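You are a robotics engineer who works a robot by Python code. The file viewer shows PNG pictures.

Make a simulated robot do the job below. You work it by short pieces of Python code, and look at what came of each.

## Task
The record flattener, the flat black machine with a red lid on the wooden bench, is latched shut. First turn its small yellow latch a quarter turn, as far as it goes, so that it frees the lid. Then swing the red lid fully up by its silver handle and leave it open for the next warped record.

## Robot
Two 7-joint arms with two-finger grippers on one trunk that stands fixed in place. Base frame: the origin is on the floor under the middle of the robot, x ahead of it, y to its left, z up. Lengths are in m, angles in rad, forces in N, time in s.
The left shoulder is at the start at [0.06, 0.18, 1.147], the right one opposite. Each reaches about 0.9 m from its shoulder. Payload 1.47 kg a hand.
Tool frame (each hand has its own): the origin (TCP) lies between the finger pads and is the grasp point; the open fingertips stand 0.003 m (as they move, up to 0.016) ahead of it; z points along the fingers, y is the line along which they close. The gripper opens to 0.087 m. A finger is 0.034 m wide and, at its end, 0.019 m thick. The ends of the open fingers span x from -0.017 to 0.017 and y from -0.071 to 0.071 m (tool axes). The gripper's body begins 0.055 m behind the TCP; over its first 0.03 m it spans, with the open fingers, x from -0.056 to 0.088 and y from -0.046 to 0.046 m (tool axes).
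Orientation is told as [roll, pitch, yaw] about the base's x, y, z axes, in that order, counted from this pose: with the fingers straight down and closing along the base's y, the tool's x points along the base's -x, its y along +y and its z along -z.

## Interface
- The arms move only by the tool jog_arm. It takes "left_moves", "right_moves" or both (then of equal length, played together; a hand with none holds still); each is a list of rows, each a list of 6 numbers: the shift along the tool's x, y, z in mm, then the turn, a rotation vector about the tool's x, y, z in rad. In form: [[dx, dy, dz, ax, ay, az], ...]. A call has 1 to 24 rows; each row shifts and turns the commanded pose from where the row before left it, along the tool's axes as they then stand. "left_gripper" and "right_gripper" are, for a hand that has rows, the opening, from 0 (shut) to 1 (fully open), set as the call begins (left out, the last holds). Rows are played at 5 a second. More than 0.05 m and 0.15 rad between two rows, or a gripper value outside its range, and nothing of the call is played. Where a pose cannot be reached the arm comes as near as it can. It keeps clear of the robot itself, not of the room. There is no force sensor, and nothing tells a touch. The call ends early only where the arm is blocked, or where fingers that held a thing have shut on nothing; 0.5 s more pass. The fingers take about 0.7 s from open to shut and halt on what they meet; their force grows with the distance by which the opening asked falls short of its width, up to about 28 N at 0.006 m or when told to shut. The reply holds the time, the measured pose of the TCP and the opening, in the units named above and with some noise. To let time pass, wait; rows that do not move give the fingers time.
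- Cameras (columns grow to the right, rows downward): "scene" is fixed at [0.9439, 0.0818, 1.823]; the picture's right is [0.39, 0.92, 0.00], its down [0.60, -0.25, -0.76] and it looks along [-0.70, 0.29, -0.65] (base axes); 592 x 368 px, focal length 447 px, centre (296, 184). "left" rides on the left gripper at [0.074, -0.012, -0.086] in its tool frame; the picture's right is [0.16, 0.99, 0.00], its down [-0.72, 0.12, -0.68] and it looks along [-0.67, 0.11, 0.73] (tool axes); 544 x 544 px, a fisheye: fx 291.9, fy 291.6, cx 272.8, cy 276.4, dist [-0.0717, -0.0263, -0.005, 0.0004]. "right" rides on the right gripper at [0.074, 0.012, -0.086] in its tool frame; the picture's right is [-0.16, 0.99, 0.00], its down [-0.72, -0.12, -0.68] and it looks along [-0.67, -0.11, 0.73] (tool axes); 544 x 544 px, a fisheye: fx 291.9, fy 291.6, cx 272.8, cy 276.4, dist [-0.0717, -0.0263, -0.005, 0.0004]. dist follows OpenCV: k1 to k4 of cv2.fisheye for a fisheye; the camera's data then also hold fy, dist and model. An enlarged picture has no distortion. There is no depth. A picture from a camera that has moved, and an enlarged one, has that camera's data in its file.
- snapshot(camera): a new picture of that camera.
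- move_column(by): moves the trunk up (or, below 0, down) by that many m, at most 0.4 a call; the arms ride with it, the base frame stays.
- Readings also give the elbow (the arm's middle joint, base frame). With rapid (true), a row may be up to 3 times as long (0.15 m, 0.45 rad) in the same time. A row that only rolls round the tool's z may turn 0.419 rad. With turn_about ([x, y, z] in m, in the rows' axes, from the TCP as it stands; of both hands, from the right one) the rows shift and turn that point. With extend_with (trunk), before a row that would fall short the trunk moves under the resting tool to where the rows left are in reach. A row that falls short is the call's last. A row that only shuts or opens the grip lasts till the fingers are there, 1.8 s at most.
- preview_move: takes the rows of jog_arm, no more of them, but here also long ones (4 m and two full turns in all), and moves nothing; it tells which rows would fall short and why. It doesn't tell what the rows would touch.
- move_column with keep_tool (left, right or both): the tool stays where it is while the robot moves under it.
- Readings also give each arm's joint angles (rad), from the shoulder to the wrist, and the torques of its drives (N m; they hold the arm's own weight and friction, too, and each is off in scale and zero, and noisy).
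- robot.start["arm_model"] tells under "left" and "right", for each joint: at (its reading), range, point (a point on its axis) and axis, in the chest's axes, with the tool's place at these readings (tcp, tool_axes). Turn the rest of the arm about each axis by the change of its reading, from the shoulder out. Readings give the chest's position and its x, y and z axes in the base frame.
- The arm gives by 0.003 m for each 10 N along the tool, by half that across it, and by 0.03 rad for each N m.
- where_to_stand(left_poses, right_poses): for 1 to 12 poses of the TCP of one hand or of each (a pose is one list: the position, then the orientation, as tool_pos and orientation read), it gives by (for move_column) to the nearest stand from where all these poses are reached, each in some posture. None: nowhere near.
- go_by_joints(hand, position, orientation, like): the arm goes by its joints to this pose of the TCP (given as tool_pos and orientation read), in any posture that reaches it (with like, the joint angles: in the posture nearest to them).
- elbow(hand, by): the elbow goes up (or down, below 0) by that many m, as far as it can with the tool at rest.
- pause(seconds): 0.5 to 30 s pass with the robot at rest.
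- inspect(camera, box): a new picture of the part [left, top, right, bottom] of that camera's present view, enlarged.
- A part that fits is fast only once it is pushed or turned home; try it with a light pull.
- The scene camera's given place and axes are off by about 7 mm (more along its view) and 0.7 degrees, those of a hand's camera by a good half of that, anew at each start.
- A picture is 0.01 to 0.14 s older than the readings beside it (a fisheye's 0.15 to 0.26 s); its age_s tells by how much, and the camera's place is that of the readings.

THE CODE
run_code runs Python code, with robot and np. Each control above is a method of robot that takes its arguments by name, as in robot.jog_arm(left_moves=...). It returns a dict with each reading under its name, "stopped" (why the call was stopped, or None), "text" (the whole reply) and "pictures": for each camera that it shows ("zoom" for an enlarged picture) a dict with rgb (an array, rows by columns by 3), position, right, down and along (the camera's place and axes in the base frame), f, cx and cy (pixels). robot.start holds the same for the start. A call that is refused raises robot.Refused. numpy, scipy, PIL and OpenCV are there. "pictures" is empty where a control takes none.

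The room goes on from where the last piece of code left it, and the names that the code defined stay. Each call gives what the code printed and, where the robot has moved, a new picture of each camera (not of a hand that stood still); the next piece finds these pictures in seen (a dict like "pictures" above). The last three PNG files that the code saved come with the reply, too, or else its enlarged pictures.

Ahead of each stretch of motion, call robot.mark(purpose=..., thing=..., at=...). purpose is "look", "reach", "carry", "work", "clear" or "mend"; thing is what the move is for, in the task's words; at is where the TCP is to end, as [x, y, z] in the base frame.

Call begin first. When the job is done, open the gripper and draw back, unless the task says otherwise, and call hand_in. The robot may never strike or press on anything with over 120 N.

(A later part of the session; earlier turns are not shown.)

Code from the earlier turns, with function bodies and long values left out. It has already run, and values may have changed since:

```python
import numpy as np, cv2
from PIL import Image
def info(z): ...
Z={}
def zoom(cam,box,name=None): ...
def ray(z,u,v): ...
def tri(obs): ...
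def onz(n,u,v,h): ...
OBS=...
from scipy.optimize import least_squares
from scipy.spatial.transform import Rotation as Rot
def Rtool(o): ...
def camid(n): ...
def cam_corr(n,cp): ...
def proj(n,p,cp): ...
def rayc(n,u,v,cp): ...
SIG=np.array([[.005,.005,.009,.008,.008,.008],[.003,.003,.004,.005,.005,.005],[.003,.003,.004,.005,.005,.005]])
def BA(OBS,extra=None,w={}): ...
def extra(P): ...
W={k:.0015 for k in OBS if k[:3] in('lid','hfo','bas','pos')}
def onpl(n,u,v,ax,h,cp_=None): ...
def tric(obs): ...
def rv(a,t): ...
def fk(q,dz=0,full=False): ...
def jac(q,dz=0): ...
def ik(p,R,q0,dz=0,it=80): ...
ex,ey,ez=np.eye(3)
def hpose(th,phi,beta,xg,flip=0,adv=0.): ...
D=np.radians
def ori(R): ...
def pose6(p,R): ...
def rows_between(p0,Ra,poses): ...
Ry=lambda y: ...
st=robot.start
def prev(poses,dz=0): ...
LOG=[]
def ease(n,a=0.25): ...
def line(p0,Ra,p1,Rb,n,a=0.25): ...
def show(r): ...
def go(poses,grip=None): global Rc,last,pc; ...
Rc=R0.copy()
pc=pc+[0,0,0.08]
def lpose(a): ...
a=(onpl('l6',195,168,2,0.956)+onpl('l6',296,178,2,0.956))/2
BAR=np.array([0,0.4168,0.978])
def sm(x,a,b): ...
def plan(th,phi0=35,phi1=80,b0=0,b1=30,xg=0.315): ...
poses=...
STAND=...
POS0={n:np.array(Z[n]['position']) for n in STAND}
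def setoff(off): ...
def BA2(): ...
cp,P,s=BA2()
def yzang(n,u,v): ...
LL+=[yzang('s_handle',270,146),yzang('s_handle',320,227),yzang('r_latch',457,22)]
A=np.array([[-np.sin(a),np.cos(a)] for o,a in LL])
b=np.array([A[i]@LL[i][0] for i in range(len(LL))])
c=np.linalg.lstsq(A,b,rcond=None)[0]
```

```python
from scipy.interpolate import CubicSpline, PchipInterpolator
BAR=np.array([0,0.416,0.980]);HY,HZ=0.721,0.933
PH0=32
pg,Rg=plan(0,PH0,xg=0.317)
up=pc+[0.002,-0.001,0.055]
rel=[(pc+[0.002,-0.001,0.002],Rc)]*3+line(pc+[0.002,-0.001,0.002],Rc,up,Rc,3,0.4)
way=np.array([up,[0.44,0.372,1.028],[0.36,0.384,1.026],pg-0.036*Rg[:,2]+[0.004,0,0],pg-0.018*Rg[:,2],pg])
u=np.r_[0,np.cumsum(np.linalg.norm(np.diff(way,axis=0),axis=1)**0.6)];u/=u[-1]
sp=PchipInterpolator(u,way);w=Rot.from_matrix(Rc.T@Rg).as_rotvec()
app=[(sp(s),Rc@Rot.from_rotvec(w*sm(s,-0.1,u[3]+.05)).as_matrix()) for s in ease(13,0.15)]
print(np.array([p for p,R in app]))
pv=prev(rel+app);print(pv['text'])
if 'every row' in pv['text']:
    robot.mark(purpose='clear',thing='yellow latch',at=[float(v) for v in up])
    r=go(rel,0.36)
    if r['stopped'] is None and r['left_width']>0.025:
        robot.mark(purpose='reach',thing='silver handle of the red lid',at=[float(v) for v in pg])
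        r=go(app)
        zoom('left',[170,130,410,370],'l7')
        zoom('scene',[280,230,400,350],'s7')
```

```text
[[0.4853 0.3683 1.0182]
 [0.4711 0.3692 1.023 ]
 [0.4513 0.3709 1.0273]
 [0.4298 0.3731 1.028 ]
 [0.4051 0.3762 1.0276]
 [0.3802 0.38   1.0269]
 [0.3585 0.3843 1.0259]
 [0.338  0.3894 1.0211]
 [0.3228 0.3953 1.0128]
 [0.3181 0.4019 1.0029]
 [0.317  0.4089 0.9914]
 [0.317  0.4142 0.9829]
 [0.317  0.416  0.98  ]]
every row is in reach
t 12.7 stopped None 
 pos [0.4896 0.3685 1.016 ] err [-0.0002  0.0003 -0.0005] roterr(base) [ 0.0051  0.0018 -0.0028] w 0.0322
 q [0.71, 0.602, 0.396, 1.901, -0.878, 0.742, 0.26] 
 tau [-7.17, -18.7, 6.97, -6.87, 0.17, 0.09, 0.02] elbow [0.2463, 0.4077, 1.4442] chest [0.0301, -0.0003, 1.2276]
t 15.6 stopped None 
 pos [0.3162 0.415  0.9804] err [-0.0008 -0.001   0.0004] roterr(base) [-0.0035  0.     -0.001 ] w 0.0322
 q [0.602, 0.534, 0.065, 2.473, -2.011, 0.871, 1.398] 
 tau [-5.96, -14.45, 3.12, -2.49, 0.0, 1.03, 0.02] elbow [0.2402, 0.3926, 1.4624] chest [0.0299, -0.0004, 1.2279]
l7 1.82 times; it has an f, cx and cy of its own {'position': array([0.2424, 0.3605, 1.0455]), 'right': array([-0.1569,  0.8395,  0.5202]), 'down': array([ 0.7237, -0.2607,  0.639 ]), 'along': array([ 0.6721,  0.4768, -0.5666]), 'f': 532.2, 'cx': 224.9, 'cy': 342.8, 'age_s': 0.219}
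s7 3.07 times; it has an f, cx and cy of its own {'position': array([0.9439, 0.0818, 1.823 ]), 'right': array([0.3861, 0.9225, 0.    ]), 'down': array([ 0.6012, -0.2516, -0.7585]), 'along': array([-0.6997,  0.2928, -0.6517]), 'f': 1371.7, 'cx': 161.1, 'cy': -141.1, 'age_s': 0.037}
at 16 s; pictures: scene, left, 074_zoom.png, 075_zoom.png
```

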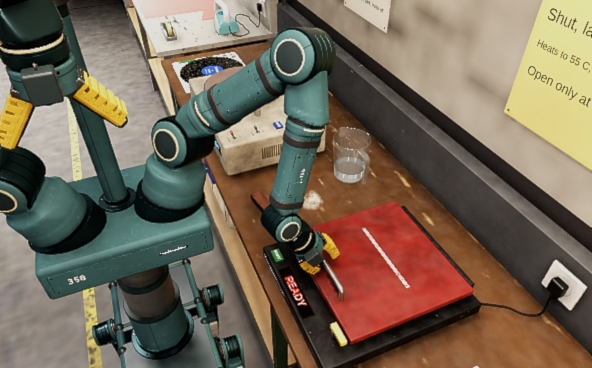

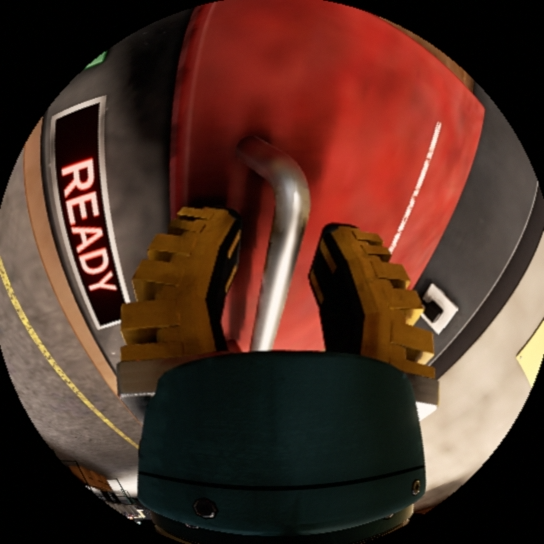

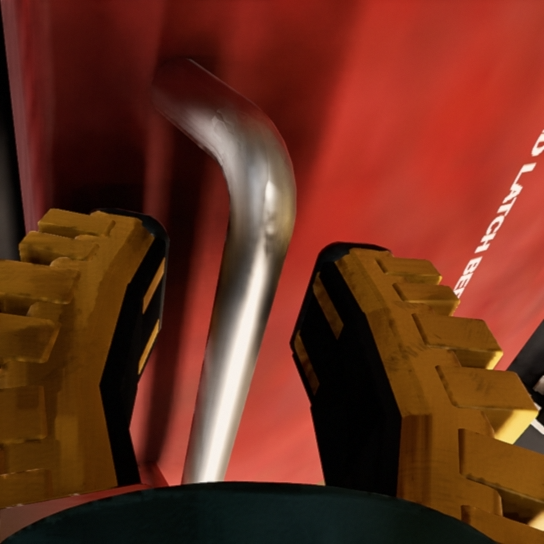

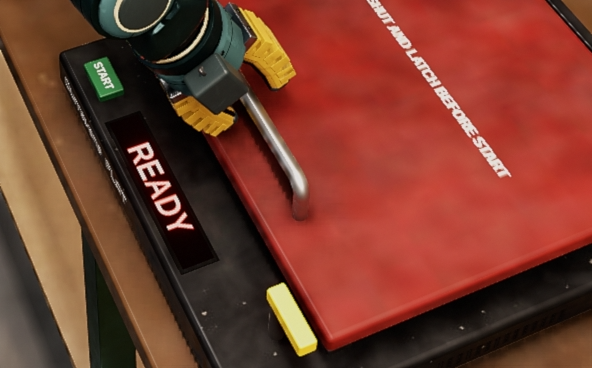

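```python
def bar_in_tool(n,L,Rr,rad=0.006):
    pm=np.array(last['left_tool_pos']);Rm=Rtool(last['left_orientation'])
    ns=[]
    for E in (L,Rr):
        o,d1=rayc(n,*E[0],cp);_,d2=rayc(n,*E[1],cp);nn=np.cross(d1,d2);ns.append(nn/np.linalg.norm(nn))
    axd=np.cross(ns[0],ns[1]);axd/=np.linalg.norm(axd)
    a=[np.mean([yzang(n,*e)[1] for e in E]) for E in (L,Rr)]
    dist=rad/np.sin(abs(a[0]-a[1])/2);am=np.mean(a)
    c=np.r_[pm[0],o[1:]+dist*np.array([np.cos(am),np.sin(am)])]
    return c,Rm.T@(c-pm),axd
print(bar_in_tool('l7',[(215,300),(186,460)],[(274,300),(233,460)]))
BAR=np.array([0,0.416,0.9805])
PL=lambda th: plan(th,PH0,xg=0.317)
r=go([PL(0)]*3,0.0)
zoom('left',[170,130,410,370],'l8')
if r['stopped'] is None and r['left_width']>0.004:
    robot.mark(purpose='work',thing='red lid, by its silver handle',at=[float(v) for v in PL(90)[0]])
    r=go([PL(25*s) for s in ease(10,0.3)])
    zoom('left',[170,130,410,370],'l9')
    zoom('scene',[270,160,500,368],'s9')
```

```text
(array([0.3162, 0.4146, 0.9816]), array([-0.    ,  0.0003, -0.0012]), array([ 0.9919, -0.0734,  0.1032]))
t 17.0 stopped None 
 pos [0.317  0.4151 0.9808] err [ 0.     -0.0009  0.0003] roterr(base) [-0.0035  0.     -0.003 ] w 0.0081
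 q [0.6, 0.531, 0.065, 2.475, -2.007, 0.869, 1.393] 
 tau [-4.9, -14.83, 2.25, -2.79, -0.14, 1.22, 0.11] elbow [0.2399, 0.3936, 1.4629] chest [0.03, -0.0005, 1.2278]
l8 1.82 times; it has an f, cx and cy of its own {'position': array([0.2427, 0.3608, 1.0491]), 'right': array([-0.1564,  0.8398,  0.5198]), 'down': array([ 0.723 , -0.2612,  0.6395]), 'along': array([ 0.6729,  0.4758, -0.5664]), 'f': 532.2, 'cx': 224.9, 'cy': 342.8, 'age_s': 0.216}
t 19.3 stopped None 
 pos [0.3157 0.4568 1.1002] err [-0.0013 -0.0079 -0.0047] roterr(base) [-0.0079  0.0081 -0.0072] w 0.0053
 q [0.654, 0.08, 0.033, 2.403, -1.372, 0.557, 0.534] 
 tau [2.41, -20.65, -3.9, -20.39, -3.89, 3.81, 0.19] elbow [0.1169, 0.3416, 1.5535] chest [0.0303, -0.0027, 1.228]
l9 1.82 times; it has an f, cx and cy of its own {'position': array([0.2377, 0.4144, 1.173 ]), 'right': array([-0.1511,  0.9163,  0.371 ]), 'down': array([ 0.6857, -0.1731,  0.707 ]), 'along': array([ 0.712 ,  0.3612, -0.6021]), 'f': 532.2, 'cx': 224.9, 'cy': 342.8, 'age_s': 0.213}
s9 1.77 times; it has an f, cx and cy of its own {'position': array([0.9439, 0.0818, 1.823 ]), 'right': array([0.3861, 0.9225, 0.    ]), 'down': array([ 0.6012, -0.2516, -0.7585]), 'along': array([-0.6997,  0.2928, -0.6517]), 'f': 791.4, 'cx': 138.5, 'cy': 42.5, 'age_s': 0.031}
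at 19 s; pictures: scene, left, 078_zoom.png, 080_zoom.png, 081_zoom.png
```

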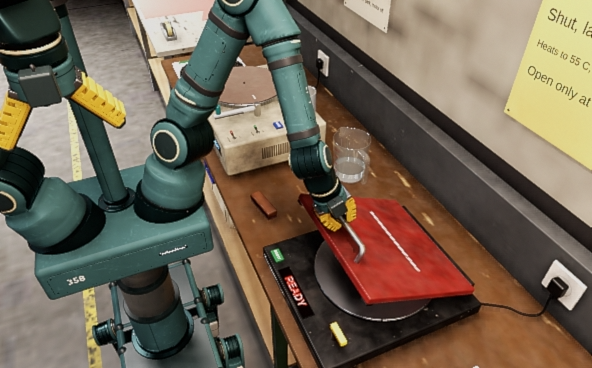

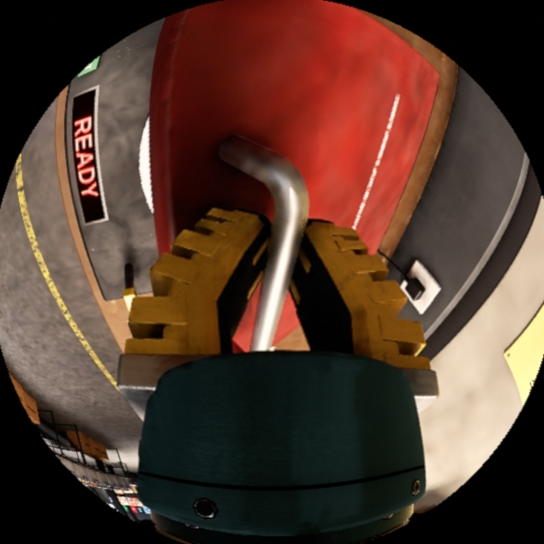

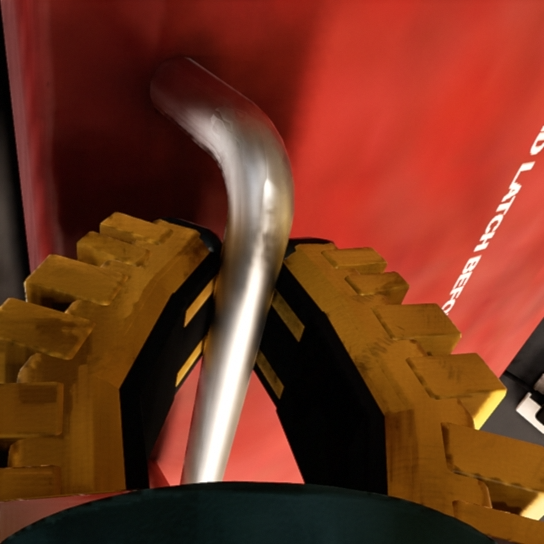

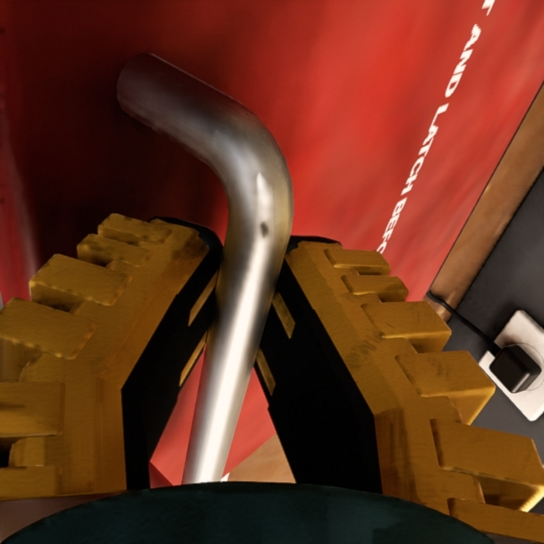

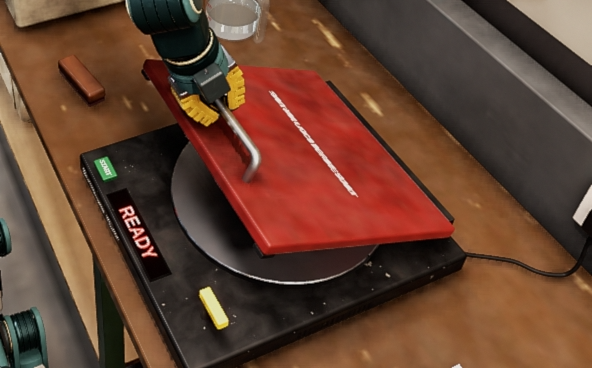

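```python
zoom('scene',[440,270,510,330],'s9b')
zoom('scene',[335,250,415,315],'s9f')
zoom('scene',[360,195,430,245],'s9t')
def greg(q):
    p,R,pts,axs=fk(q,0,True)
    coms=[(pts[1]+pts[3])/2,pts[3],(pts[3]+pts[5])/2,pts[5],(pts[5]+p)/2];nj=[3,3,5,5,7]
    Y=np.zeros((7,5))
    for k,(c,n) in enumerate(zip(coms,nj)):
        for i in range(n): Y[i,k]=np.cross(axs[i],c-pts[i])[2]*9.81
    return Y[:,[1,3,4]]
free=[st]+[LOG[i][2] for i in (0,1,5,6,7)]
Y=np.vstack([greg(r['left_joint angles']) for r in free]);T=np.concatenate([r['left_joint torques'] for r in free])
wj=np.array([1,1,1,1.2,4,4,8.])
MM=np.linalg.lstsq(Y*np.tile(wj,len(free))[:,None],T*np.tile(wj,len(free)),rcond=None)[0];print(MM);print((T-Y@MM).reshape(-1,7).round(2))
def force(r):
    q=r['left_joint angles'];J,_,_=jac(q);t=np.array(r['left_joint torques'])-greg(q)@MM
    A=np.vstack([J.T*wj[:,None],np.c_[np.zeros((3,3)),np.eye(3)*2]]);b=np.r_[t*wj,0,0,0]
    return np.linalg.lstsq(A,b,rcond=None)[0]
for _,_,r in LOG: print(r['time_s'],force(r).round(1))
```

```text
s9b 6.13 times; it has an f, cx and cy of its own {'position': array([0.9439, 0.0818, 1.823 ]), 'right': array([0.3861, 0.9225, 0.    ]), 'down': array([ 0.6012, -0.2516, -0.7585]), 'along': array([-0.6997,  0.2928, -0.6517]), 'f': 2743.5, 'cx': -801.9, 'cy': -527.5, 'age_s': 0.031}
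s9f 5.66 times; it has an f, cx and cy of its own {'position': array([0.9439, 0.0818, 1.823 ]), 'right': array([0.3861, 0.9225, 0.    ]), 'down': array([ 0.6012, -0.2516, -0.7585]), 'along': array([-0.6997,  0.2928, -0.6517]), 'f': 2532.4, 'cx': -151.3, 'cy': -373.7, 'age_s': 0.031}
s9t 7.36 times; it has an f, cx and cy of its own {'position': array([0.9439, 0.0818, 1.823 ]), 'right': array([0.3861, 0.9225, 0.    ]), 'down': array([ 0.6012, -0.2516, -0.7585]), 'along': array([-0.6997,  0.2928, -0.6517]), 'f': 3292.2, 'cx': -432.6, 'cy': -81.0, 'age_s': 0.031}
[1.9876 0.9019 2.4013]
[[ 0.82  2.91 -0.08 -0.48 -0.    0.01  0.08]
 [-1.39  0.87 -0.27 -0.86  0.04 -0.04  0.03]
 [-2.01  0.62 -0.42 -0.38 -0.07 -0.19  0.08]
 [-1.15  0.68  0.45 -1.28  0.17  0.08  0.02]
 [-1.9   0.23  0.5  -1.27  0.16 -0.15  0.02]
 [-0.84 -0.19 -0.37 -1.56  0.02  0.05  0.11]]
5.1 [ 2.3 -0.4 -0.9  0.1  0.3  0. ]
6.5 [ 2.  -1.1 -1.1  0.3  0.2  0.1]
7.3 [-0.  -0.2 -6.2  0.2  0.2  0.1]
8.0 [ 0.7 -2.6 -8.6  0.2  0.3  0. ]
11.0 [-5.8  6.7 -7.6  0.4  0.2 -0.3]
12.7 [ 2.4 -0.5  0.3 -0.   0.4  0. ]
15.6 [ 3.  -1.3  0.4  0.   0.4  0.3]
17.0 [ 2.5  1.3 -0.8 -0.   0.2  0.2]
19.3 [ 4.5 34.8  7.2  0.5  0.2  0.3]
at 19 s; pictures: 083_zoom.png, 084_zoom.png, 085_zoom.png
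```

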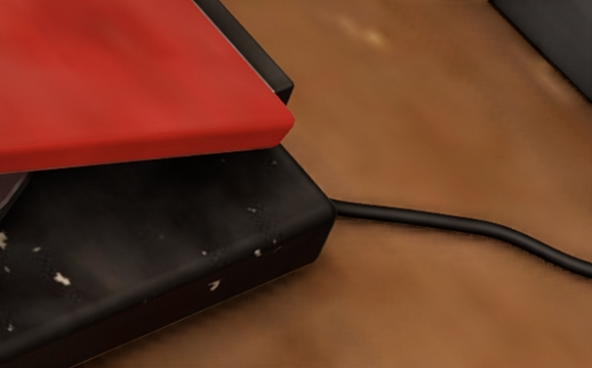

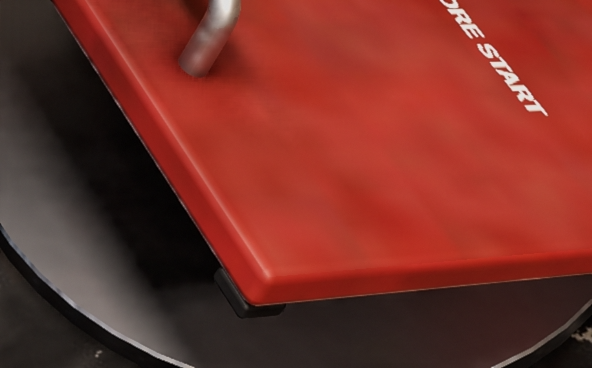

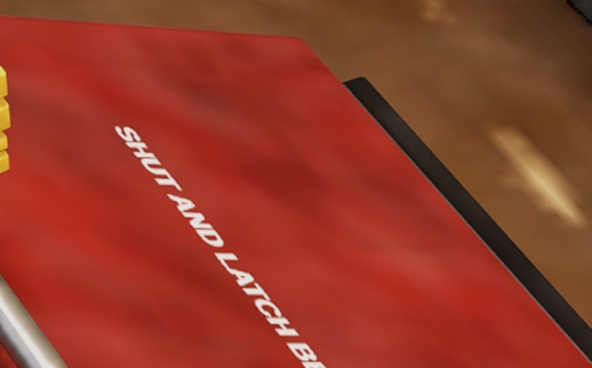

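```python
XS=0.5178
c0=np.array([onpl('s_hinge2',288,124,0,XS),onpl('s_hinge2',283,146,0,XS),onpl('s_latch',335,305,0,XS),onpl('s_latch',335,331,0,XS),onpl('s_handle',585,248,0,0.452),onpl('s_handle',423,34,0,0.244)])[:,1:]
c1=np.array([onpl('s9b',293,121,0,XS),onpl('s9b',279,145,0,XS),onpl('s9f',267,279,0,XS),onpl('s9f',254,304,0,XS),onpl('s9f',538,115,0,0.452),onpl('s9t',124,127,0,0.244)])[:,1:]
print(c0,c1)
def rigid(c0,c1):
    a=c0@[1,1j];b=c1@[1,1j];e=np.sum((b-b.mean())*np.conj(a-a.mean()));e/=abs(e)
    h=(b.mean()-e*a.mean())/(1-e);return -np.degrees(np.angle(e)),h,np.abs(b-h-e*(a-h))
print(rigid(c0,c1),rigid(c0[:4],c1[:4]))
print(bar_in_tool('l9',[(218,300),(186,460)],[(272,300),(229,460)]))
r=robot.pause(seconds=0.5);show(r);print(force(r).round(1))
```

```text
[[0.7133 0.9472]
 [0.7158 0.9319]
 [0.388  0.9449]
 [0.3895 0.9282]
 [0.5767 0.9486]
 [0.5771 0.9453]] [[0.7154 0.9479]
 [0.7132 0.9339]
 [0.4187 1.0762]
 [0.415  1.0636]
 [0.5908 1.005 ]
 [0.5919 1.003 ]]
(np.float64(23.936608531503293), np.complex128(0.7178860601654686+0.9397120882784791j), array([0.0014, 0.0007, 0.0021, 0.0022, 0.0017, 0.0012])) (np.float64(23.95020747192074), np.complex128(0.7173971216840055+0.9388754946711588j), array([0.0016, 0.0008, 0.0019, 0.0021]))
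(array([0.3157, 0.4588, 1.0995]), array([0.0001, 0.0016, 0.0014]), array([ 0.9833, -0.0929,  0.1562]))
t 19.8 stopped None 
 pos [0.3157 0.4569 1.1003] err [-0.0013 -0.0078 -0.0046] roterr(base) [-0.0069  0.0061 -0.0052] w 0.0056
 q [0.654, 0.08, 0.033, 2.403, -1.374, 0.557, 0.536] 
 tau [2.24, -20.2, -3.76, -20.69, -3.64, 3.8, 0.16] elbow [0.1169, 0.3416, 1.5535] chest [0.0304, -0.0027, 1.228]
[ 5.2 34.6  7.   0.3  0.4  0.3]
at 20 s; pictures: scene
```

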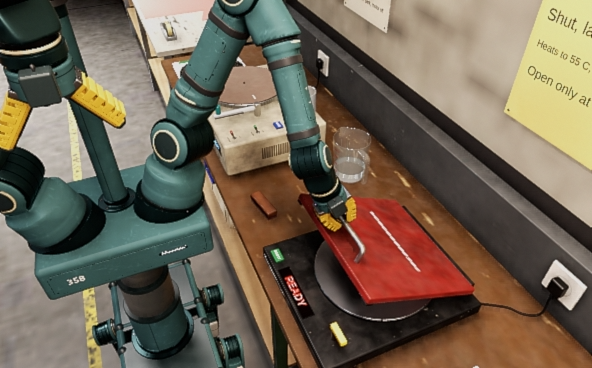

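```python
HY,HZ=0.7175,0.938;BAR=np.array([0,0.4143,0.981])
A0=np.arctan2(BAR[2]-HZ,HY-BAR[1])
def state(r):
    p=np.array(r['left_tool_pos']);a=np.arctan2(p[2]-HZ,HY-p[1]);ac=np.arctan2(pc[2]-HZ,HY-pc[1]);f=force(r)
    t=np.array([0,np.sin(a),np.cos(a)]);rad=np.array([0,-np.cos(a),np.sin(a)])
    o=dict(th=np.degrees(a-A0),thc=np.degrees(ac-A0),r=np.hypot(p[2]-HZ,HY-p[1])*1000,rc=np.hypot(pc[2]-HZ,HY-pc[1])*1000,Ft=f[:3]@t,Fr=f[:3]@rad,Fx=f[0])
    print({k:round(float(v),1) for k,v in o.items()},f[3:].round(2));return o
state(r)
poses=[PL(25.4+(52-25.4)*s) for s in ease(10,0.3)]
pv=prev(poses);print(pv['text'])
if 'every row' in pv['text']:
    r=go(poses);state(r)
    zoom('left',[170,130,410,370],'l10')
    zoom('scene',[270,120,500,368],'s10')
```

```text
{'th': 23.8, 'thc': 25.4, 'r': 307.0, 'rc': 303.0, 'Ft': 24.3, 'Fr': -25.7, 'Fx': 5.2} [0.35 0.39 0.32]
every row is in reach
t 22.2 stopped None 
 pos [0.3149 0.5561 1.1987] err [-0.0021 -0.0086 -0.0047] roterr(base) [-0.0162  0.0143 -0.0109] w 0.0031
 q [0.648, -0.073, -0.283, 2.082, -0.124, 0.494, -0.955] 
 tau [0.3, -16.42, 0.18, -24.37, -0.37, -6.17, 0.16] elbow [0.063, 0.3161, 1.5672] chest [0.03, -0.001, 1.2271]
{'th': 50.2, 'thc': 52.0, 'r': 306.6, 'rc': 306.2, 'Ft': 28.8, 'Fr': -12.0, 'Fx': 12.3} [-0.55  0.22  0.05]
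l10 1.82 times; it has an f, cx and cy of its own {'position': array([0.2166, 0.5352, 1.2531]), 'right': array([-0.1374,  0.9773,  0.1614]), 'down': array([ 0.4675, -0.0797,  0.8804]), 'along': array([ 0.8733,  0.1964, -0.446 ]), 'f': 532.2, 'cx': 224.9, 'cy': 342.8, 'age_s': 0.242}
s10 1.48 times; it has an f, cx and cy of its own {'position': array([0.9439, 0.0818, 1.823 ]), 'right': array([0.3861, 0.9225, 0.    ]), 'down': array([ 0.6012, -0.2516, -0.7585]), 'along': array([-0.6997,  0.2928, -0.6517]), 'f': 663.7, 'cx': 163.9, 'cy': 95.0, 'age_s': 0.027}
at 22 s; pictures: scene, left, 090_zoom.png, 091_zoom.png
```

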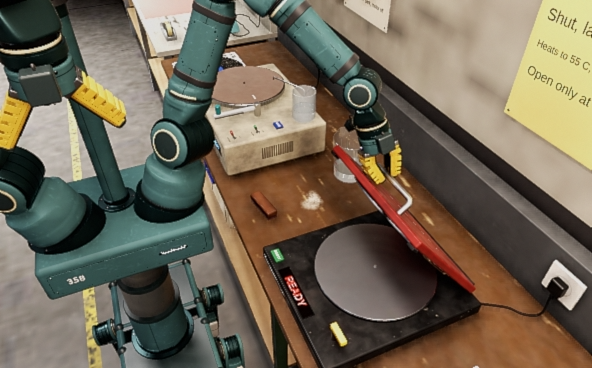

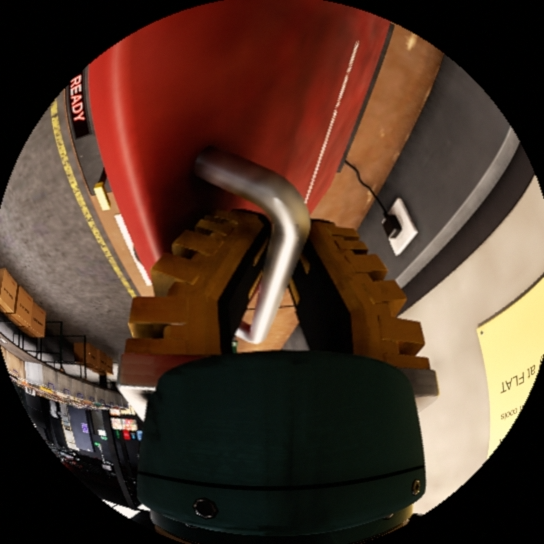

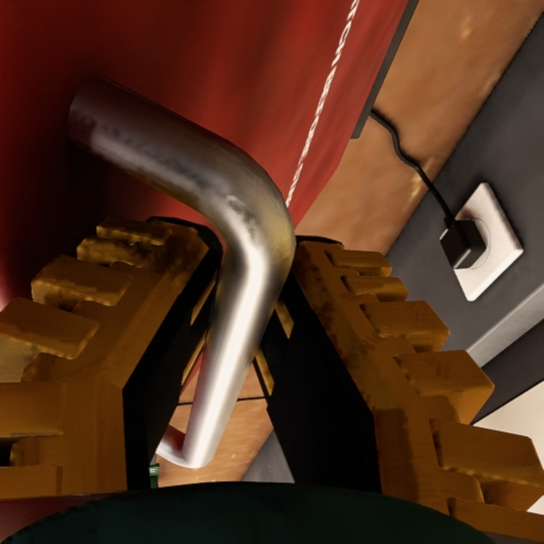

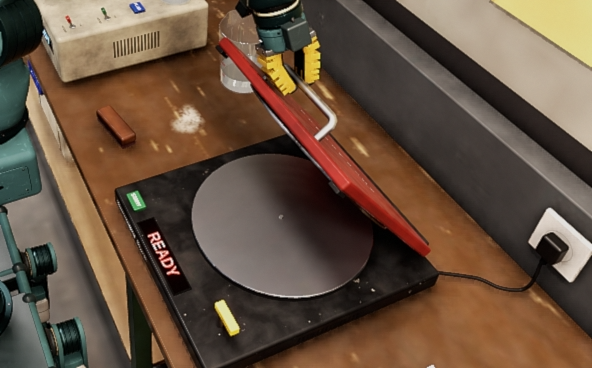

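```python
z=zoom('scene',[345,130,425,220],'s10h')
def overlay(n,th,fn):
    im=Z[n]['rgb'].copy();pm=np.array(last['left_tool_pos']);Rm=Rtool(last['left_orientation'])
    H=np.array([0,0.7177,0.9395]);Rl=rv(ex,-D(th));T=lambda p:H+Rl@(np.array(p)-H)
    def ln(a,b,c): cv2.line(im,tuple(int(round(v)) for v in proj(n,a,cp)),tuple(int(round(v)) for v in proj(n,b,cp)),c,1,cv2.LINE_AA)
    hp=[[0.278,0.4154,0.947],[0.278,0.4154,0.9817],[0.4207,0.4154,0.9817],[0.4207,0.4154,0.947]]
    for a,b in zip(hp,hp[1:]): ln(T(a),T(b),(0,255,0))
    if n[0]=='s':
        lp=[P['lidF-'],P['lidF+'],P['lidB+']]
        for a,b in zip(lp,lp[1:]): ln(T(a),T(b),(0,255,255))
    ln(pm-0.017*Rm[:,0],pm+0.017*Rm[:,0],(0,100,255));ln(pm,pm+0.016*Rm[:,2],(255,0,255))
    Image.fromarray(im).save(fn)
overlay('s10h',50.2,'o1.png');overlay('l10',50.2,'o2.png')
```

```text
s10h 4.09 times; it has an f, cx and cy of its own {'position': array([0.9439, 0.0818, 1.823 ]), 'right': array([0.3861, 0.9225, 0.    ]), 'down': array([ 0.6012, -0.2516, -0.7585]), 'along': array([-0.6997,  0.2928, -0.6517]), 'f': 1829.0, 'cx': -67.9, 'cy': 220.8, 'age_s': 0.027}
at 22 s; pictures: o1.png, o2.png
```

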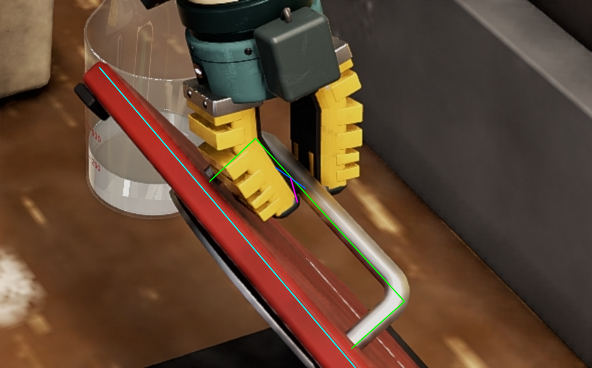

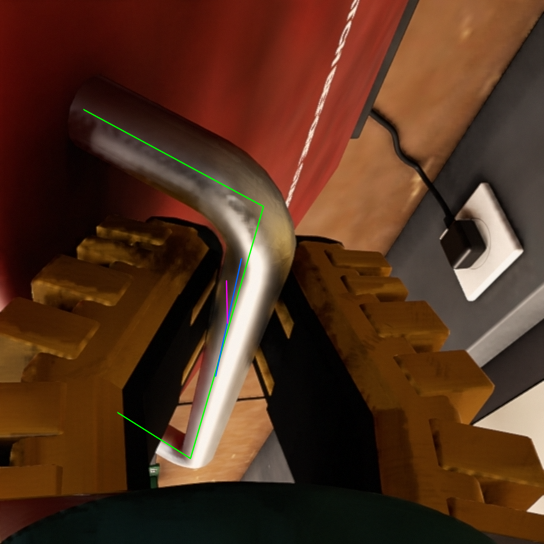

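```python
def on_tool_x(n,u,v,xx):
    pm=np.array(last['left_tool_pos']);Rm=Rtool(last['left_orientation'])
    o,d=rayc(n,u,v,cp);o=Rm.T@(o-pm);d=Rm.T@d;return (1000*(o+d*(xx-o[0])/d[0])).round(1)
Z['lw10']=seen['left'] if 'left' in seen else robot.snapshot(camera='left')['pictures']['left']
print('hand cam, left finger');
for uv in [(203,214),(196,222),(172,240),(153,272),(131,302),(129,335),(218,298),(262,222)]: print(uv,on_tool_x('lw10',*uv,0.017))
print('right finger')
for uv in [(356,230),(364,243),(385,260),(404,290),(420,325),(352,314),(314,224)]: print(uv,on_tool_x('lw10',*uv,0.017))
zoom('scene',[352,145,408,190],'s10f')
zoom('left',[110,190,290,370],'l10f')
```

```text
hand cam, left finger
(203, 214) [ 17.  -29.7   5. ]
(196, 222) [ 17.  -31.1  -0.9]
(172, 240) [ 17.  -36.9 -13. ]
(153, 272) [ 17.  -38.5 -29.1]
(131, 302) [ 17.  -41.4 -41.5]
(129, 335) [ 17.  -38.6 -51.9]
(218, 298) [ 17.  -17.9 -35.9]
(262, 222) [17.  -7.2  4.1]
right finger
(356, 230) [17.  31.5  9.1]
(364, 243) [17.  32.9  0.5]
(385, 260) [17.  39.6 -8.5]
(404, 290) [ 17.   42.6 -23.9]
(420, 325) [ 17.   43.8 -39.3]
(352, 314) [ 17.   19.7 -36.7]
(314, 224) [17.  13.2  8.1]
s10f 8.18 times; it has an f, cx and cy of its own {'position': array([0.9439, 0.0818, 1.823 ]), 'right': array([0.3861, 0.9225, 0.    ]), 'down': array([ 0.6012, -0.2516, -0.7585]), 'along': array([-0.6997,  0.2928, -0.6517]), 'f': 3658.0, 'cx': -390.9, 'cy': 318.9, 'age_s': 0.027}
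l10f 2.47 times; it has an f, cx and cy of its own {'position': array([0.2166, 0.5352, 1.2531]), 'right': array([-0.1374,  0.9773,  0.1614]), 'down': array([ 0.4675, -0.0797,  0.8804]), 'along': array([ 0.8733,  0.1964, -0.446 ]), 'f': 720.9, 'cx': 496.4, 'cy': 259.8, 'age_s': 0.242}
at 22 s; pictures: 094_zoom.png, 095_zoom.png
```

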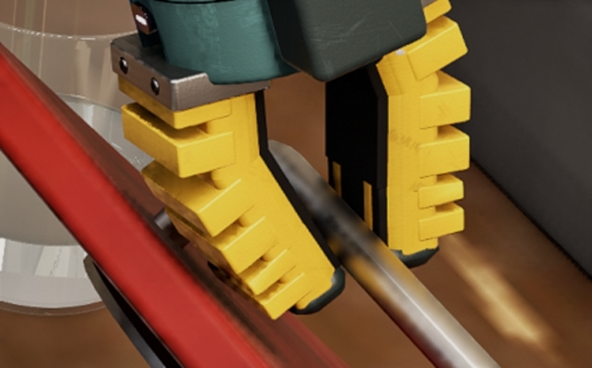

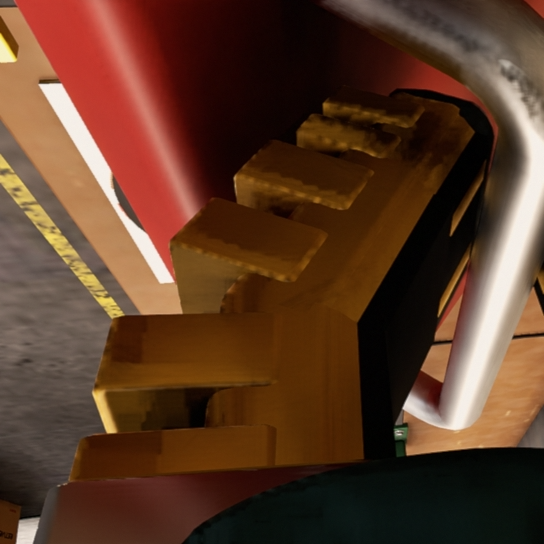

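```python
OUT=np.array([(-12,12),(-30.3,7),(-32,0),(-38,-11),(-40.5,-26),(-42.5,-40),(-42.5,-52),(-44,-58)])/1000
OUTd=np.vstack([np.linspace(a,b,8) for a,b in zip(OUT,OUT[1:])])
HP=[(x,y,z) for x in np.linspace(-.017,.017,7) for y,z in OUTd]
HP+=[(0.040*np.cos(a),0.044*np.sin(a),z) for a in np.linspace(0,2*np.pi,36) for z in (-.055,-.07,-.085)]
HP+=[(-.056,y,z) for y in(-.02,.02) for z in(-.055,-.09)]+[(x,y,z) for x,z in((.088,-.075),(.105,-.095),(.06,-.09)) for y in(-.032,.008)]
HP=np.array(HP)
def clear(phi,beta,xg=0.317,wider=0.):
    p,R=hpose(0,D(phi),D(beta),xg);H=HP.copy();H[:len(OUTd)*7,1]-=wider*np.clip((H[:len(OUTd)*7,2]+.06)/.07,0,1)**1.5
    Q=H@R.T+p;lo=np.array([0.18,BAR[1]-.029,BAR[2]-.0345-.018]);hi=np.array([0.518,0.72,BAR[2]-.0345])
    d=np.maximum(lo-Q,Q-hi);sd=np.linalg.norm(np.maximum(d,0),axis=1)+np.minimum(d.max(1),0)
    return sd.min()*1000
qn=np.array(last['left_joint angles'])
def reach(phi,beta,xg=0.317):
    q=qn.copy()
    for th in range(60,110):
        q,e=ik(*hpose(D(th),D(phi),D(beta),xg),q,0.08)
        if e>0.002: return th-1
for phi in (45,50,55,60,63,66,70):
    print(phi,['b%d: %.1fmm %d'%(b,clear(phi,b),reach(phi,b)) for b in (19,30,40,50,60)])
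```

```text
45 ['b19: 4.5mm 81', 'b30: 2.8mm 84', 'b40: 1.6mm 88', 'b50: -1.7mm 93', 'b60: -2.5mm 97']
50 ['b19: 3.5mm 83', 'b30: 1.9mm 86', 'b40: 0.8mm 90', 'b50: -2.4mm 94', 'b60: -3.1mm 98']
55 ['b19: 2.7mm 85', 'b30: 1.3mm 88', 'b40: 0.3mm 91', 'b50: -2.7mm 95', 'b60: -4.1mm 99']
60 ['b19: 2.2mm 87', 'b30: 1.0mm 90', 'b40: 0.1mm 93', 'b50: -2.8mm 96', 'b60: -5.4mm 100']
63 ['b19: 2.0mm 88', 'b30: 0.9mm 91', 'b40: -0.5mm 94', 'b50: -2.7mm 97', 'b60: -6.4mm 100']
66 ['b19: 1.8mm 89', 'b30: 0.2mm 92', 'b40: -1.2mm 95', 'b50: -2.6mm 98', 'b60: -7.5mm 101']
70 ['b19: 0.5mm 91', 'b30: -0.9mm 93', 'b40: -2.1mm 96', 'b50: -3.2mm 99', 'b60: -8.8mm 102']
at 22 s; pictures: none, as the robot has not moved
```

```python
def PL2(th):
    phi=np.interp(th,[52,66],[65.3,61]);beta=np.interp(th,[52,75,90,97],[19.4,22,33,45])
    return hpose(D(th),D(phi),D(beta),np.interp(th,[52,60],[0.317,0.316]))
print(prev([PL2(t) for t in range(54,98,2)])['text'])
thc=52
def step(to,n):
    global thc
    r=go([PL2(thc+(to-thc)*(i+1)/n) for i in range(n)]);thc=to
    return r,state(r)
for to,n in ((60,3),(63,1),(66,1),(69,1),(72,1),(75,1),(78,1)):
    r,o=step(to,n)
    if r['stopped'] or o['thc']-o['th']>2.35 or o['Ft']>38 or r['left_width']<0.0018 or abs(o['Fr'])>28: print('halt');break
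zoom('left',[130,130,410,370],'l11')
zoom('scene',[300,100,520,368],'s11')
```

```text
left hand would fall short: row 21, 22 (row 21: the arm is stretched; short by 0.006 m and 0.035 rad; no clear posture reaches the last pose from here; it does with the tool turned by [0.384, 0.209, 0.297] rad about the base axes; with extend_with the robot looks for a place from which the rows are in reach)
t 23.3 stopped None 
 pos [0.3156 0.5941 1.2206] err [-0.0004 -0.009  -0.0015] roterr(base) [-0.0072  0.0111 -0.0103] w 0.0007
 q [0.672, 0.023, -0.379, 1.841, 0.176, 0.787, -1.22] 
 tau [1.4, -18.38, -2.42, -21.33, 0.16, -4.54, 0.09] elbow [0.0856, 0.3406, 1.555] chest [0.0298, -0.0016, 1.2275]
{'th': 58.3, 'thc': 60.0, 'r': 308.4, 'rc': 306.2, 'Ft': 25.6, 'Fr': -4.7, 'Fx': 3.8} [-0.58  0.11 -0.09]
halt
l11 1.51 times; it has an f, cx and cy of its own {'position': array([0.2165, 0.5823, 1.2754]), 'right': array([-0.1385,  0.9903, -0.0118]), 'down': array([0.4521, 0.0738, 0.8889]), 'along': array([ 0.8812,  0.1177, -0.4579]), 'f': 441.9, 'cx': 278.9, 'cy': 331.6, 'age_s': 0.224}
s11 1.37 times; it has an f, cx and cy of its own {'position': array([0.9439, 0.0818, 1.823 ]), 'right': array([0.3861, 0.9225, 0.    ]), 'down': array([ 0.6012, -0.2516, -0.7585]), 'along': array([-0.6997,  0.2928, -0.6517]), 'f': 614.2, 'cx': 185.6, 'cy': 115.3, 'age_s': 0.042}
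at 23 s; pictures: scene, left, 098_zoom.png, 099_zoom.png
```

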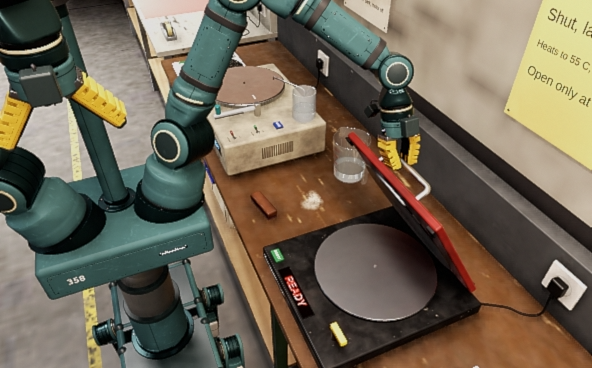

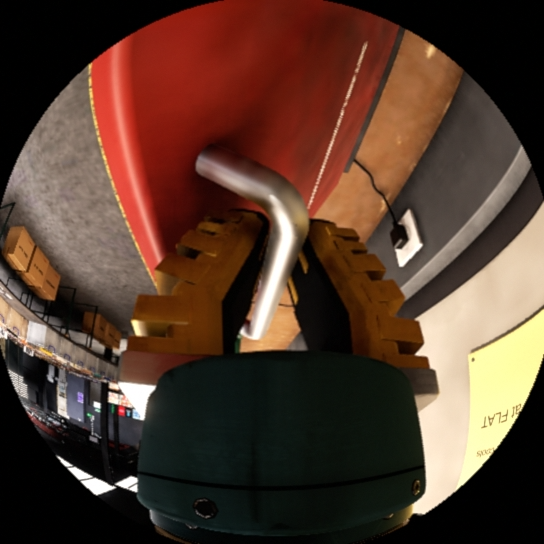

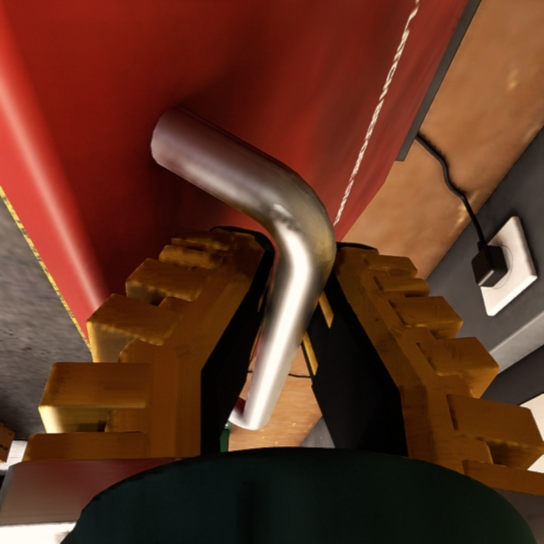

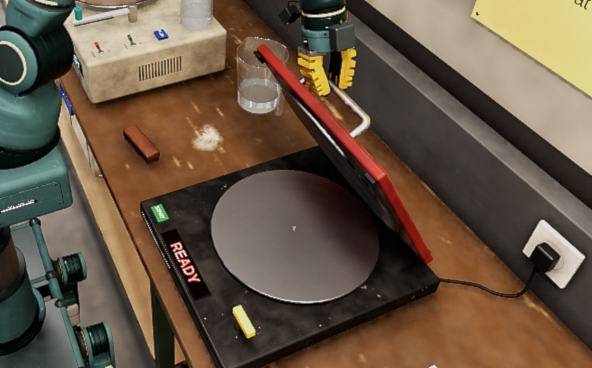

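```python
zoom('scene',[370,132,426,177],'s11f')
zoom('scene',[340,120,450,220],'s11h')
zoom('left',[225,190,355,345],'l11f')
Image.fromarray(Z['s11f']['rgb']).save('o0.png')
overlay('s11h',58.3,'o1.png');overlay('l11f',58.3,'o2.png')
```

```text
s11f 8.18 times; it has an f, cx and cy of its own {'position': array([0.9439, 0.0818, 1.823 ]), 'right': array([0.3861, 0.9225, 0.    ]), 'down': array([ 0.6012, -0.2516, -0.7585]), 'along': array([-0.6997,  0.2928, -0.6517]), 'f': 3658.0, 'cx': -538.1, 'cy': 425.2, 'age_s': 0.042}
s11h 3.68 times; it has an f, cx and cy of its own {'position': array([0.9439, 0.0818, 1.823 ]), 'right': array([0.3861, 0.9225, 0.    ]), 'down': array([ 0.6012, -0.2516, -0.7585]), 'along': array([-0.6997,  0.2928, -0.6517]), 'f': 1646.1, 'cx': -68.3, 'cy': 235.5, 'age_s': 0.042}
l11f 3.28 times; it has an f, cx and cy of its own {'position': array([0.2165, 0.5823, 1.2754]), 'right': array([-0.1385,  0.9903, -0.0118]), 'down': array([0.4521, 0.0738, 0.8889]), 'along': array([ 0.8812,  0.1177, -0.4579]), 'f': 957.8, 'cx': 209.1, 'cy': 305.0, 'age_s': 0.224}
at 23 s; pictures: o0.png, o1.png, o2.png
```

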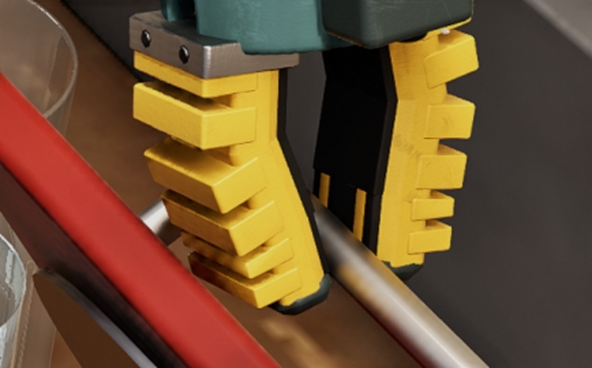

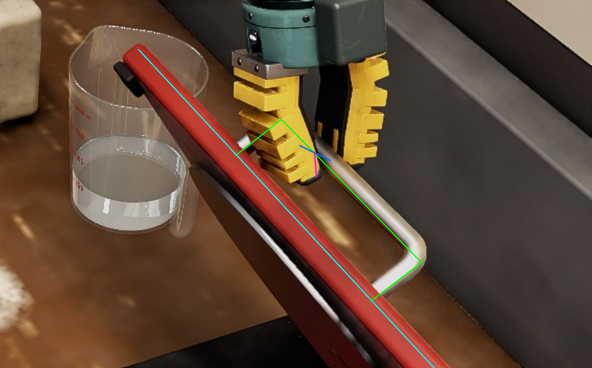

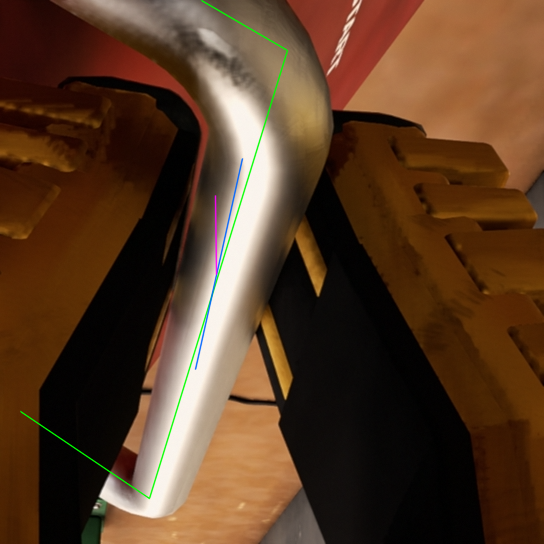

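```python
def PL2(th):
    phi=np.interp(th,[52,66],[65.3,62]);beta=np.interp(th,[52,60,78,90,97],[19.4,20.3,20.3,32,45])
    p,R=hpose(D(th),D(phi),D(beta),0.316)
    a=D(th)+A0
    return p-np.interp(th,[60,66],[0,0.0035])*np.array([0,-np.cos(a),np.sin(a)]),R
for to,n in ((63,1),(66,1),(69,1),(72,1)):
    r,o=step(to,n)
    if r['stopped'] or o['thc']-o['th']>2.3 or o['Ft']>36 or o['r']>310 or abs(o['Fr'])>28: print('halt');break
zoom('left',[130,130,410,370],'l12')
zoom('scene',[340,100,500,260],'s12')
overlay('s12',o['th'],'o1.png');overlay('l12',o['th'],'o2.png')
```

```text
t 23.9 stopped None 
 pos [0.3158 0.6125 1.2261] err [-0.0002 -0.0062  0.0001] roterr(base) [-0.008   0.0013 -0.0129] w 0.0024
 q [0.702, 0.075, -0.4, 1.74, 0.253, 0.894, -1.279] 
 tau [2.16, -16.94, -4.38, -19.24, -0.3, -4.65, 0.16] elbow [0.0969, 0.3492, 1.5507] chest [0.0297, -0.0012, 1.2279]
{'th': 61.9, 'thc': 63.0, 'r': 306.6, 'rc': 304.5, 'Ft': 25.0, 'Fr': -9.3, 'Fx': 2.4} [-0.39  0.26  0.01]
t 24.5 stopped None 
 pos [0.3152 0.6275 1.2308] err [-0.0008 -0.0069  0.0017] roterr(base) [-0.0052 -0.0007 -0.0117] w 0.0043
 q [0.735, 0.133, -0.412, 1.639, 0.314, 1.011, -1.314] 
 tau [1.77, -16.22, -4.25, -17.74, 0.04, -4.49, 0.28] elbow [0.1093, 0.3639, 1.5393] chest [0.0294, -0.0013, 1.2279]
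{'th': 64.8, 'thc': 66.0, 'r': 306.3, 'rc': 302.7, 'Ft': 23.7, 'Fr': -10.8, 'Fx': 3.7} [-0.41  0.24  0.11]
t 25.3 stopped None 
 pos [0.3151 0.6433 1.2355] err [-0.0009 -0.0065  0.0024] roterr(base) [-0.0054 -0.0017 -0.0111] w 0.0048
 q [0.773, 0.194, -0.422, 1.531, 0.361, 1.121, -1.333] 
 tau [2.13, -16.69, -4.03, -16.74, 0.11, -4.43, 0.11] elbow [0.122, 0.3754, 1.5277] chest [0.0294, -0.0015, 1.2279]
{'th': 67.9, 'thc': 69.0, 'r': 306.6, 'rc': 302.7, 'Ft': 23.6, 'Fr': -10.9, 'Fx': 3.4} [-0.32  0.12 -0.02]
t 25.9 stopped None 
 pos [0.3166 0.6574 1.2367] err [ 0.0006 -0.0079  0.0005] roterr(base) [-0.0055 -0.0056 -0.0123] w 0.0051
 q [0.813, 0.255, -0.426, 1.426, 0.407, 1.225, -1.344] 
 tau [2.6, -16.97, -5.67, -15.63, -0.28, -4.16, 0.19] elbow [0.1311, 0.3944, 1.5164] chest [0.0293, -0.0014, 1.2279]
{'th': 70.6, 'thc': 72.0, 'r': 304.7, 'rc': 302.7, 'Ft': 23.3, 'Fr': -11.1, 'Fx': 1.2} [-0.33  0.24  0.02]
l12 1.51 times; it has an f, cx and cy of its own {'position': array([0.2158, 0.6578, 1.2957]), 'right': array([-0.1382,  0.9631, -0.2308]), 'down': array([0.4407, 0.2685, 0.8566]), 'along': array([ 0.887 ,  0.0166, -0.4615]), 'f': 441.9, 'cx': 278.9, 'cy': 331.6, 'age_s': 0.22}
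s12 2.30 times; it has an f, cx and cy of its own {'position': array([0.9439, 0.0818, 1.823 ]), 'right': array([0.3861, 0.9225, 0.    ]), 'down': array([ 0.6012, -0.2516, -0.7585]), 'along': array([-0.6997,  0.2928, -0.6517]), 'f': 1028.8, 'cx': 10.8, 'cy': 193.2, 'age_s': 0.038}
at 26 s; pictures: scene, left, o1.png, o2.png
```

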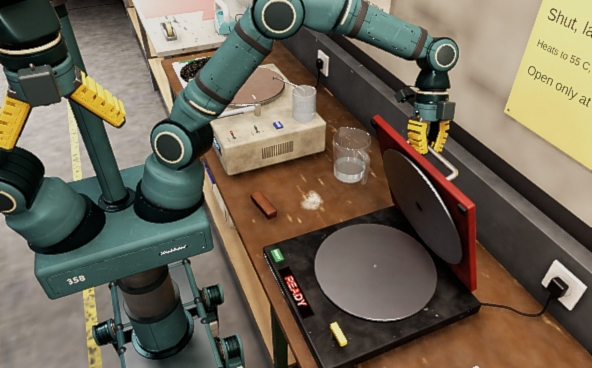

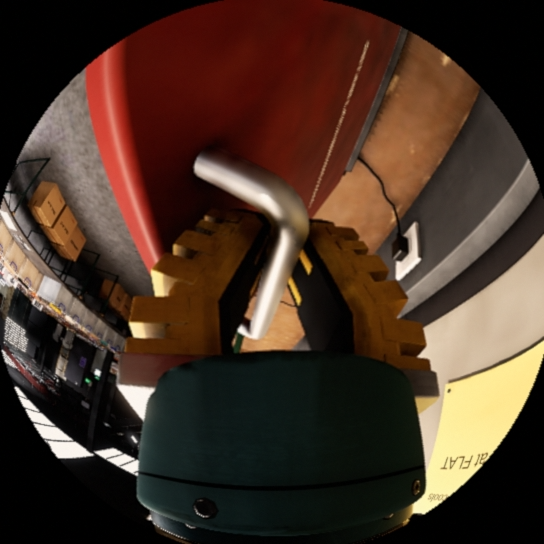

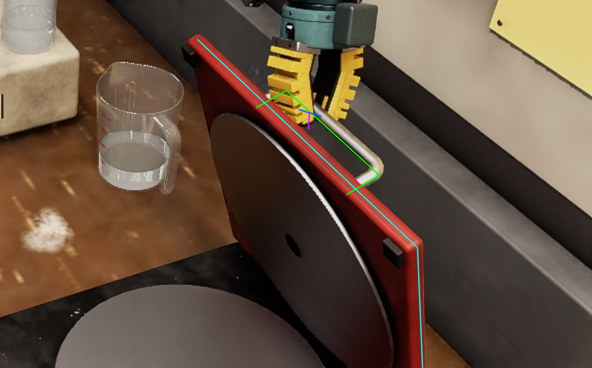

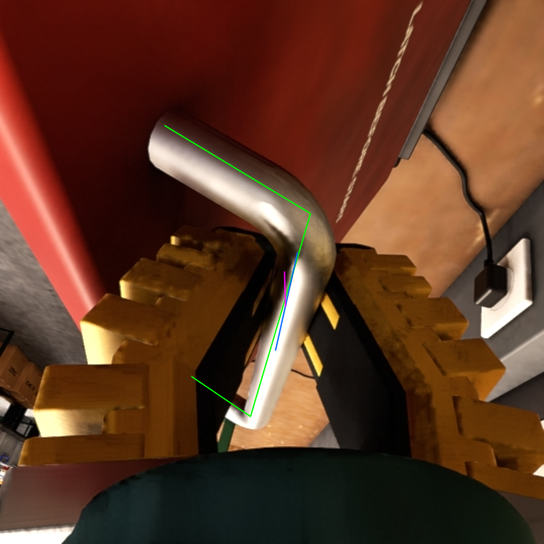

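```python
print(prev([PL2(t) for t in (75,78,81,84,87,90,92)])['text'])
for to,n in ((75,1),(78,1),(81,1),(84,2),(87,2)):
    r,o=step(to,n)
    if r['stopped'] or o['thc']-o['th']>2.0 or o['Ft']>31 or o['r']>310 or abs(o['Fr'])>28: print('halt');break
zoom('left',[130,130,410,370],'l13')
zoom('scene',[360,90,520,250],'s13')
overlay('s13',o['th'],'o1.png');overlay('l13',o['th'],'o2.png')
```

```text
every row is in reach
t 26.7 stopped None 
 pos [0.3161 0.6747 1.2402] err [ 0.0001 -0.0063  0.0017] roterr(base) [-0.0078 -0.0048 -0.015 ] w 0.006
 q [0.862, 0.326, -0.426, 1.304, 0.449, 1.34, -1.349] 
 tau [3.48, -17.49, -5.65, -14.58, -0.36, -4.58, 0.2] elbow [0.1449, 0.4088, 1.4984] chest [0.0295, -0.0015, 1.2279]
{'th': 73.9, 'thc': 75.0, 'r': 305.2, 'rc': 302.7, 'Ft': 24.9, 'Fr': -12.0, 'Fx': 1.1} [-0.21  0.17  0.08]
t 27.3 stopped None 
 pos [0.3162 0.6924 1.2418] err [ 0.0002 -0.0044  0.0018] roterr(base) [ 0.0014 -0.0079 -0.0114] w 0.0063
 q [0.909, 0.396, -0.422, 1.182, 0.489, 1.44, -1.34] 
 tau [0.39, -17.58, -4.26, -13.02, 0.05, -2.92, 0.18] elbow [0.1545, 0.4266, 1.4833] chest [0.0294, -0.0022, 1.2277]
{'th': 77.2, 'thc': 78.0, 'r': 304.8, 'rc': 302.7, 'Ft': 17.8, 'Fr': -9.3, 'Fx': 2.5} [-0.29  0.3  -0.02]
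t 27.9 stopped None 
 pos [0.3168 0.7068 1.2406] err [ 0.0008 -0.0058 -0.0001] roterr(base) [ 0.0002 -0.0049 -0.009 ] w 0.0063
 q [0.981, 0.463, -0.403, 1.072, 0.571, 1.529, -1.342] 
 tau [-0.6, -19.5, -3.32, -12.93, 0.8, -2.54, 0.21] elbow [0.1566, 0.4458, 1.4638] chest [0.0295, -0.002, 1.2277]
{'th': 79.9, 'thc': 81.0, 'r': 302.8, 'rc': 302.7, 'Ft': 16.6, 'Fr': -6.5, 'Fx': 3.8} [-0.33  0.17  0.02]
t 28.7 stopped None 
 pos [0.3168 0.723  1.2416] err [ 0.0008 -0.0054  0.0011] roterr(base) [-0.002  -0.0045 -0.0041] w 0.0057
 q [1.052, 0.539, -0.38, 0.942, 0.649, 1.621, -1.318] 
 tau [-0.03, -20.96, -3.65, -13.1, 0.79, -3.16, 0.23] elbow [0.1528, 0.4644, 1.4384] chest [0.0295, -0.0023, 1.2277]
{'th': 83.0, 'thc': 84.0, 'r': 303.6, 'rc': 302.7, 'Ft': 20.1, 'Fr': -5.3, 'Fx': 4.1} [-0.24  0.26  0.03]
t 29.5 stopped None 
 pos [0.3165 0.7397 1.2415] err [ 0.0005 -0.0046  0.002 ] roterr(base) [ 0.0029 -0.0003 -0.0124] w 0.0053
 q [1.122, 0.623, -0.353, 0.796, 0.721, 1.71, -1.279] 
 tau [-0.71, -23.28, -3.28, -12.79, 1.15, -3.59, 0.1] elbow [0.154, 0.4864, 1.4118] chest [0.0295, -0.0023, 1.2277]
{'th': 86.1, 'thc': 87.0, 'r': 304.3, 'rc': 302.7, 'Ft': 21.6, 'Fr': -3.0, 'Fx': 5.4} [-0.04  0.2   0.  ]
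l13 1.51 times; it has an f, cx and cy of its own {'position': array([0.2096, 0.7475, 1.2806]), 'right': array([-0.1289,  0.8648, -0.4851]), 'down': array([0.3061, 0.5   , 0.8101]), 'along': array([ 0.9433, -0.0441, -0.3292]), 'f': 441.9, 'cx': 278.9, 'cy': 331.6, 'age_s': 0.214}
s13 2.30 times; it has an f, cx and cy of its own {'position': array([0.9439, 0.0818, 1.823 ]), 'right': array([0.3861, 0.9225, 0.    ]), 'down': array([ 0.6012, -0.2516, -0.7585]), 'along': array([-0.6997,  0.2928, -0.6517]), 'f': 1028.8, 'cx': -35.2, 'cy': 216.2, 'age_s': 0.033}
at 29 s; pictures: scene, left, o1.png, o2.png
```

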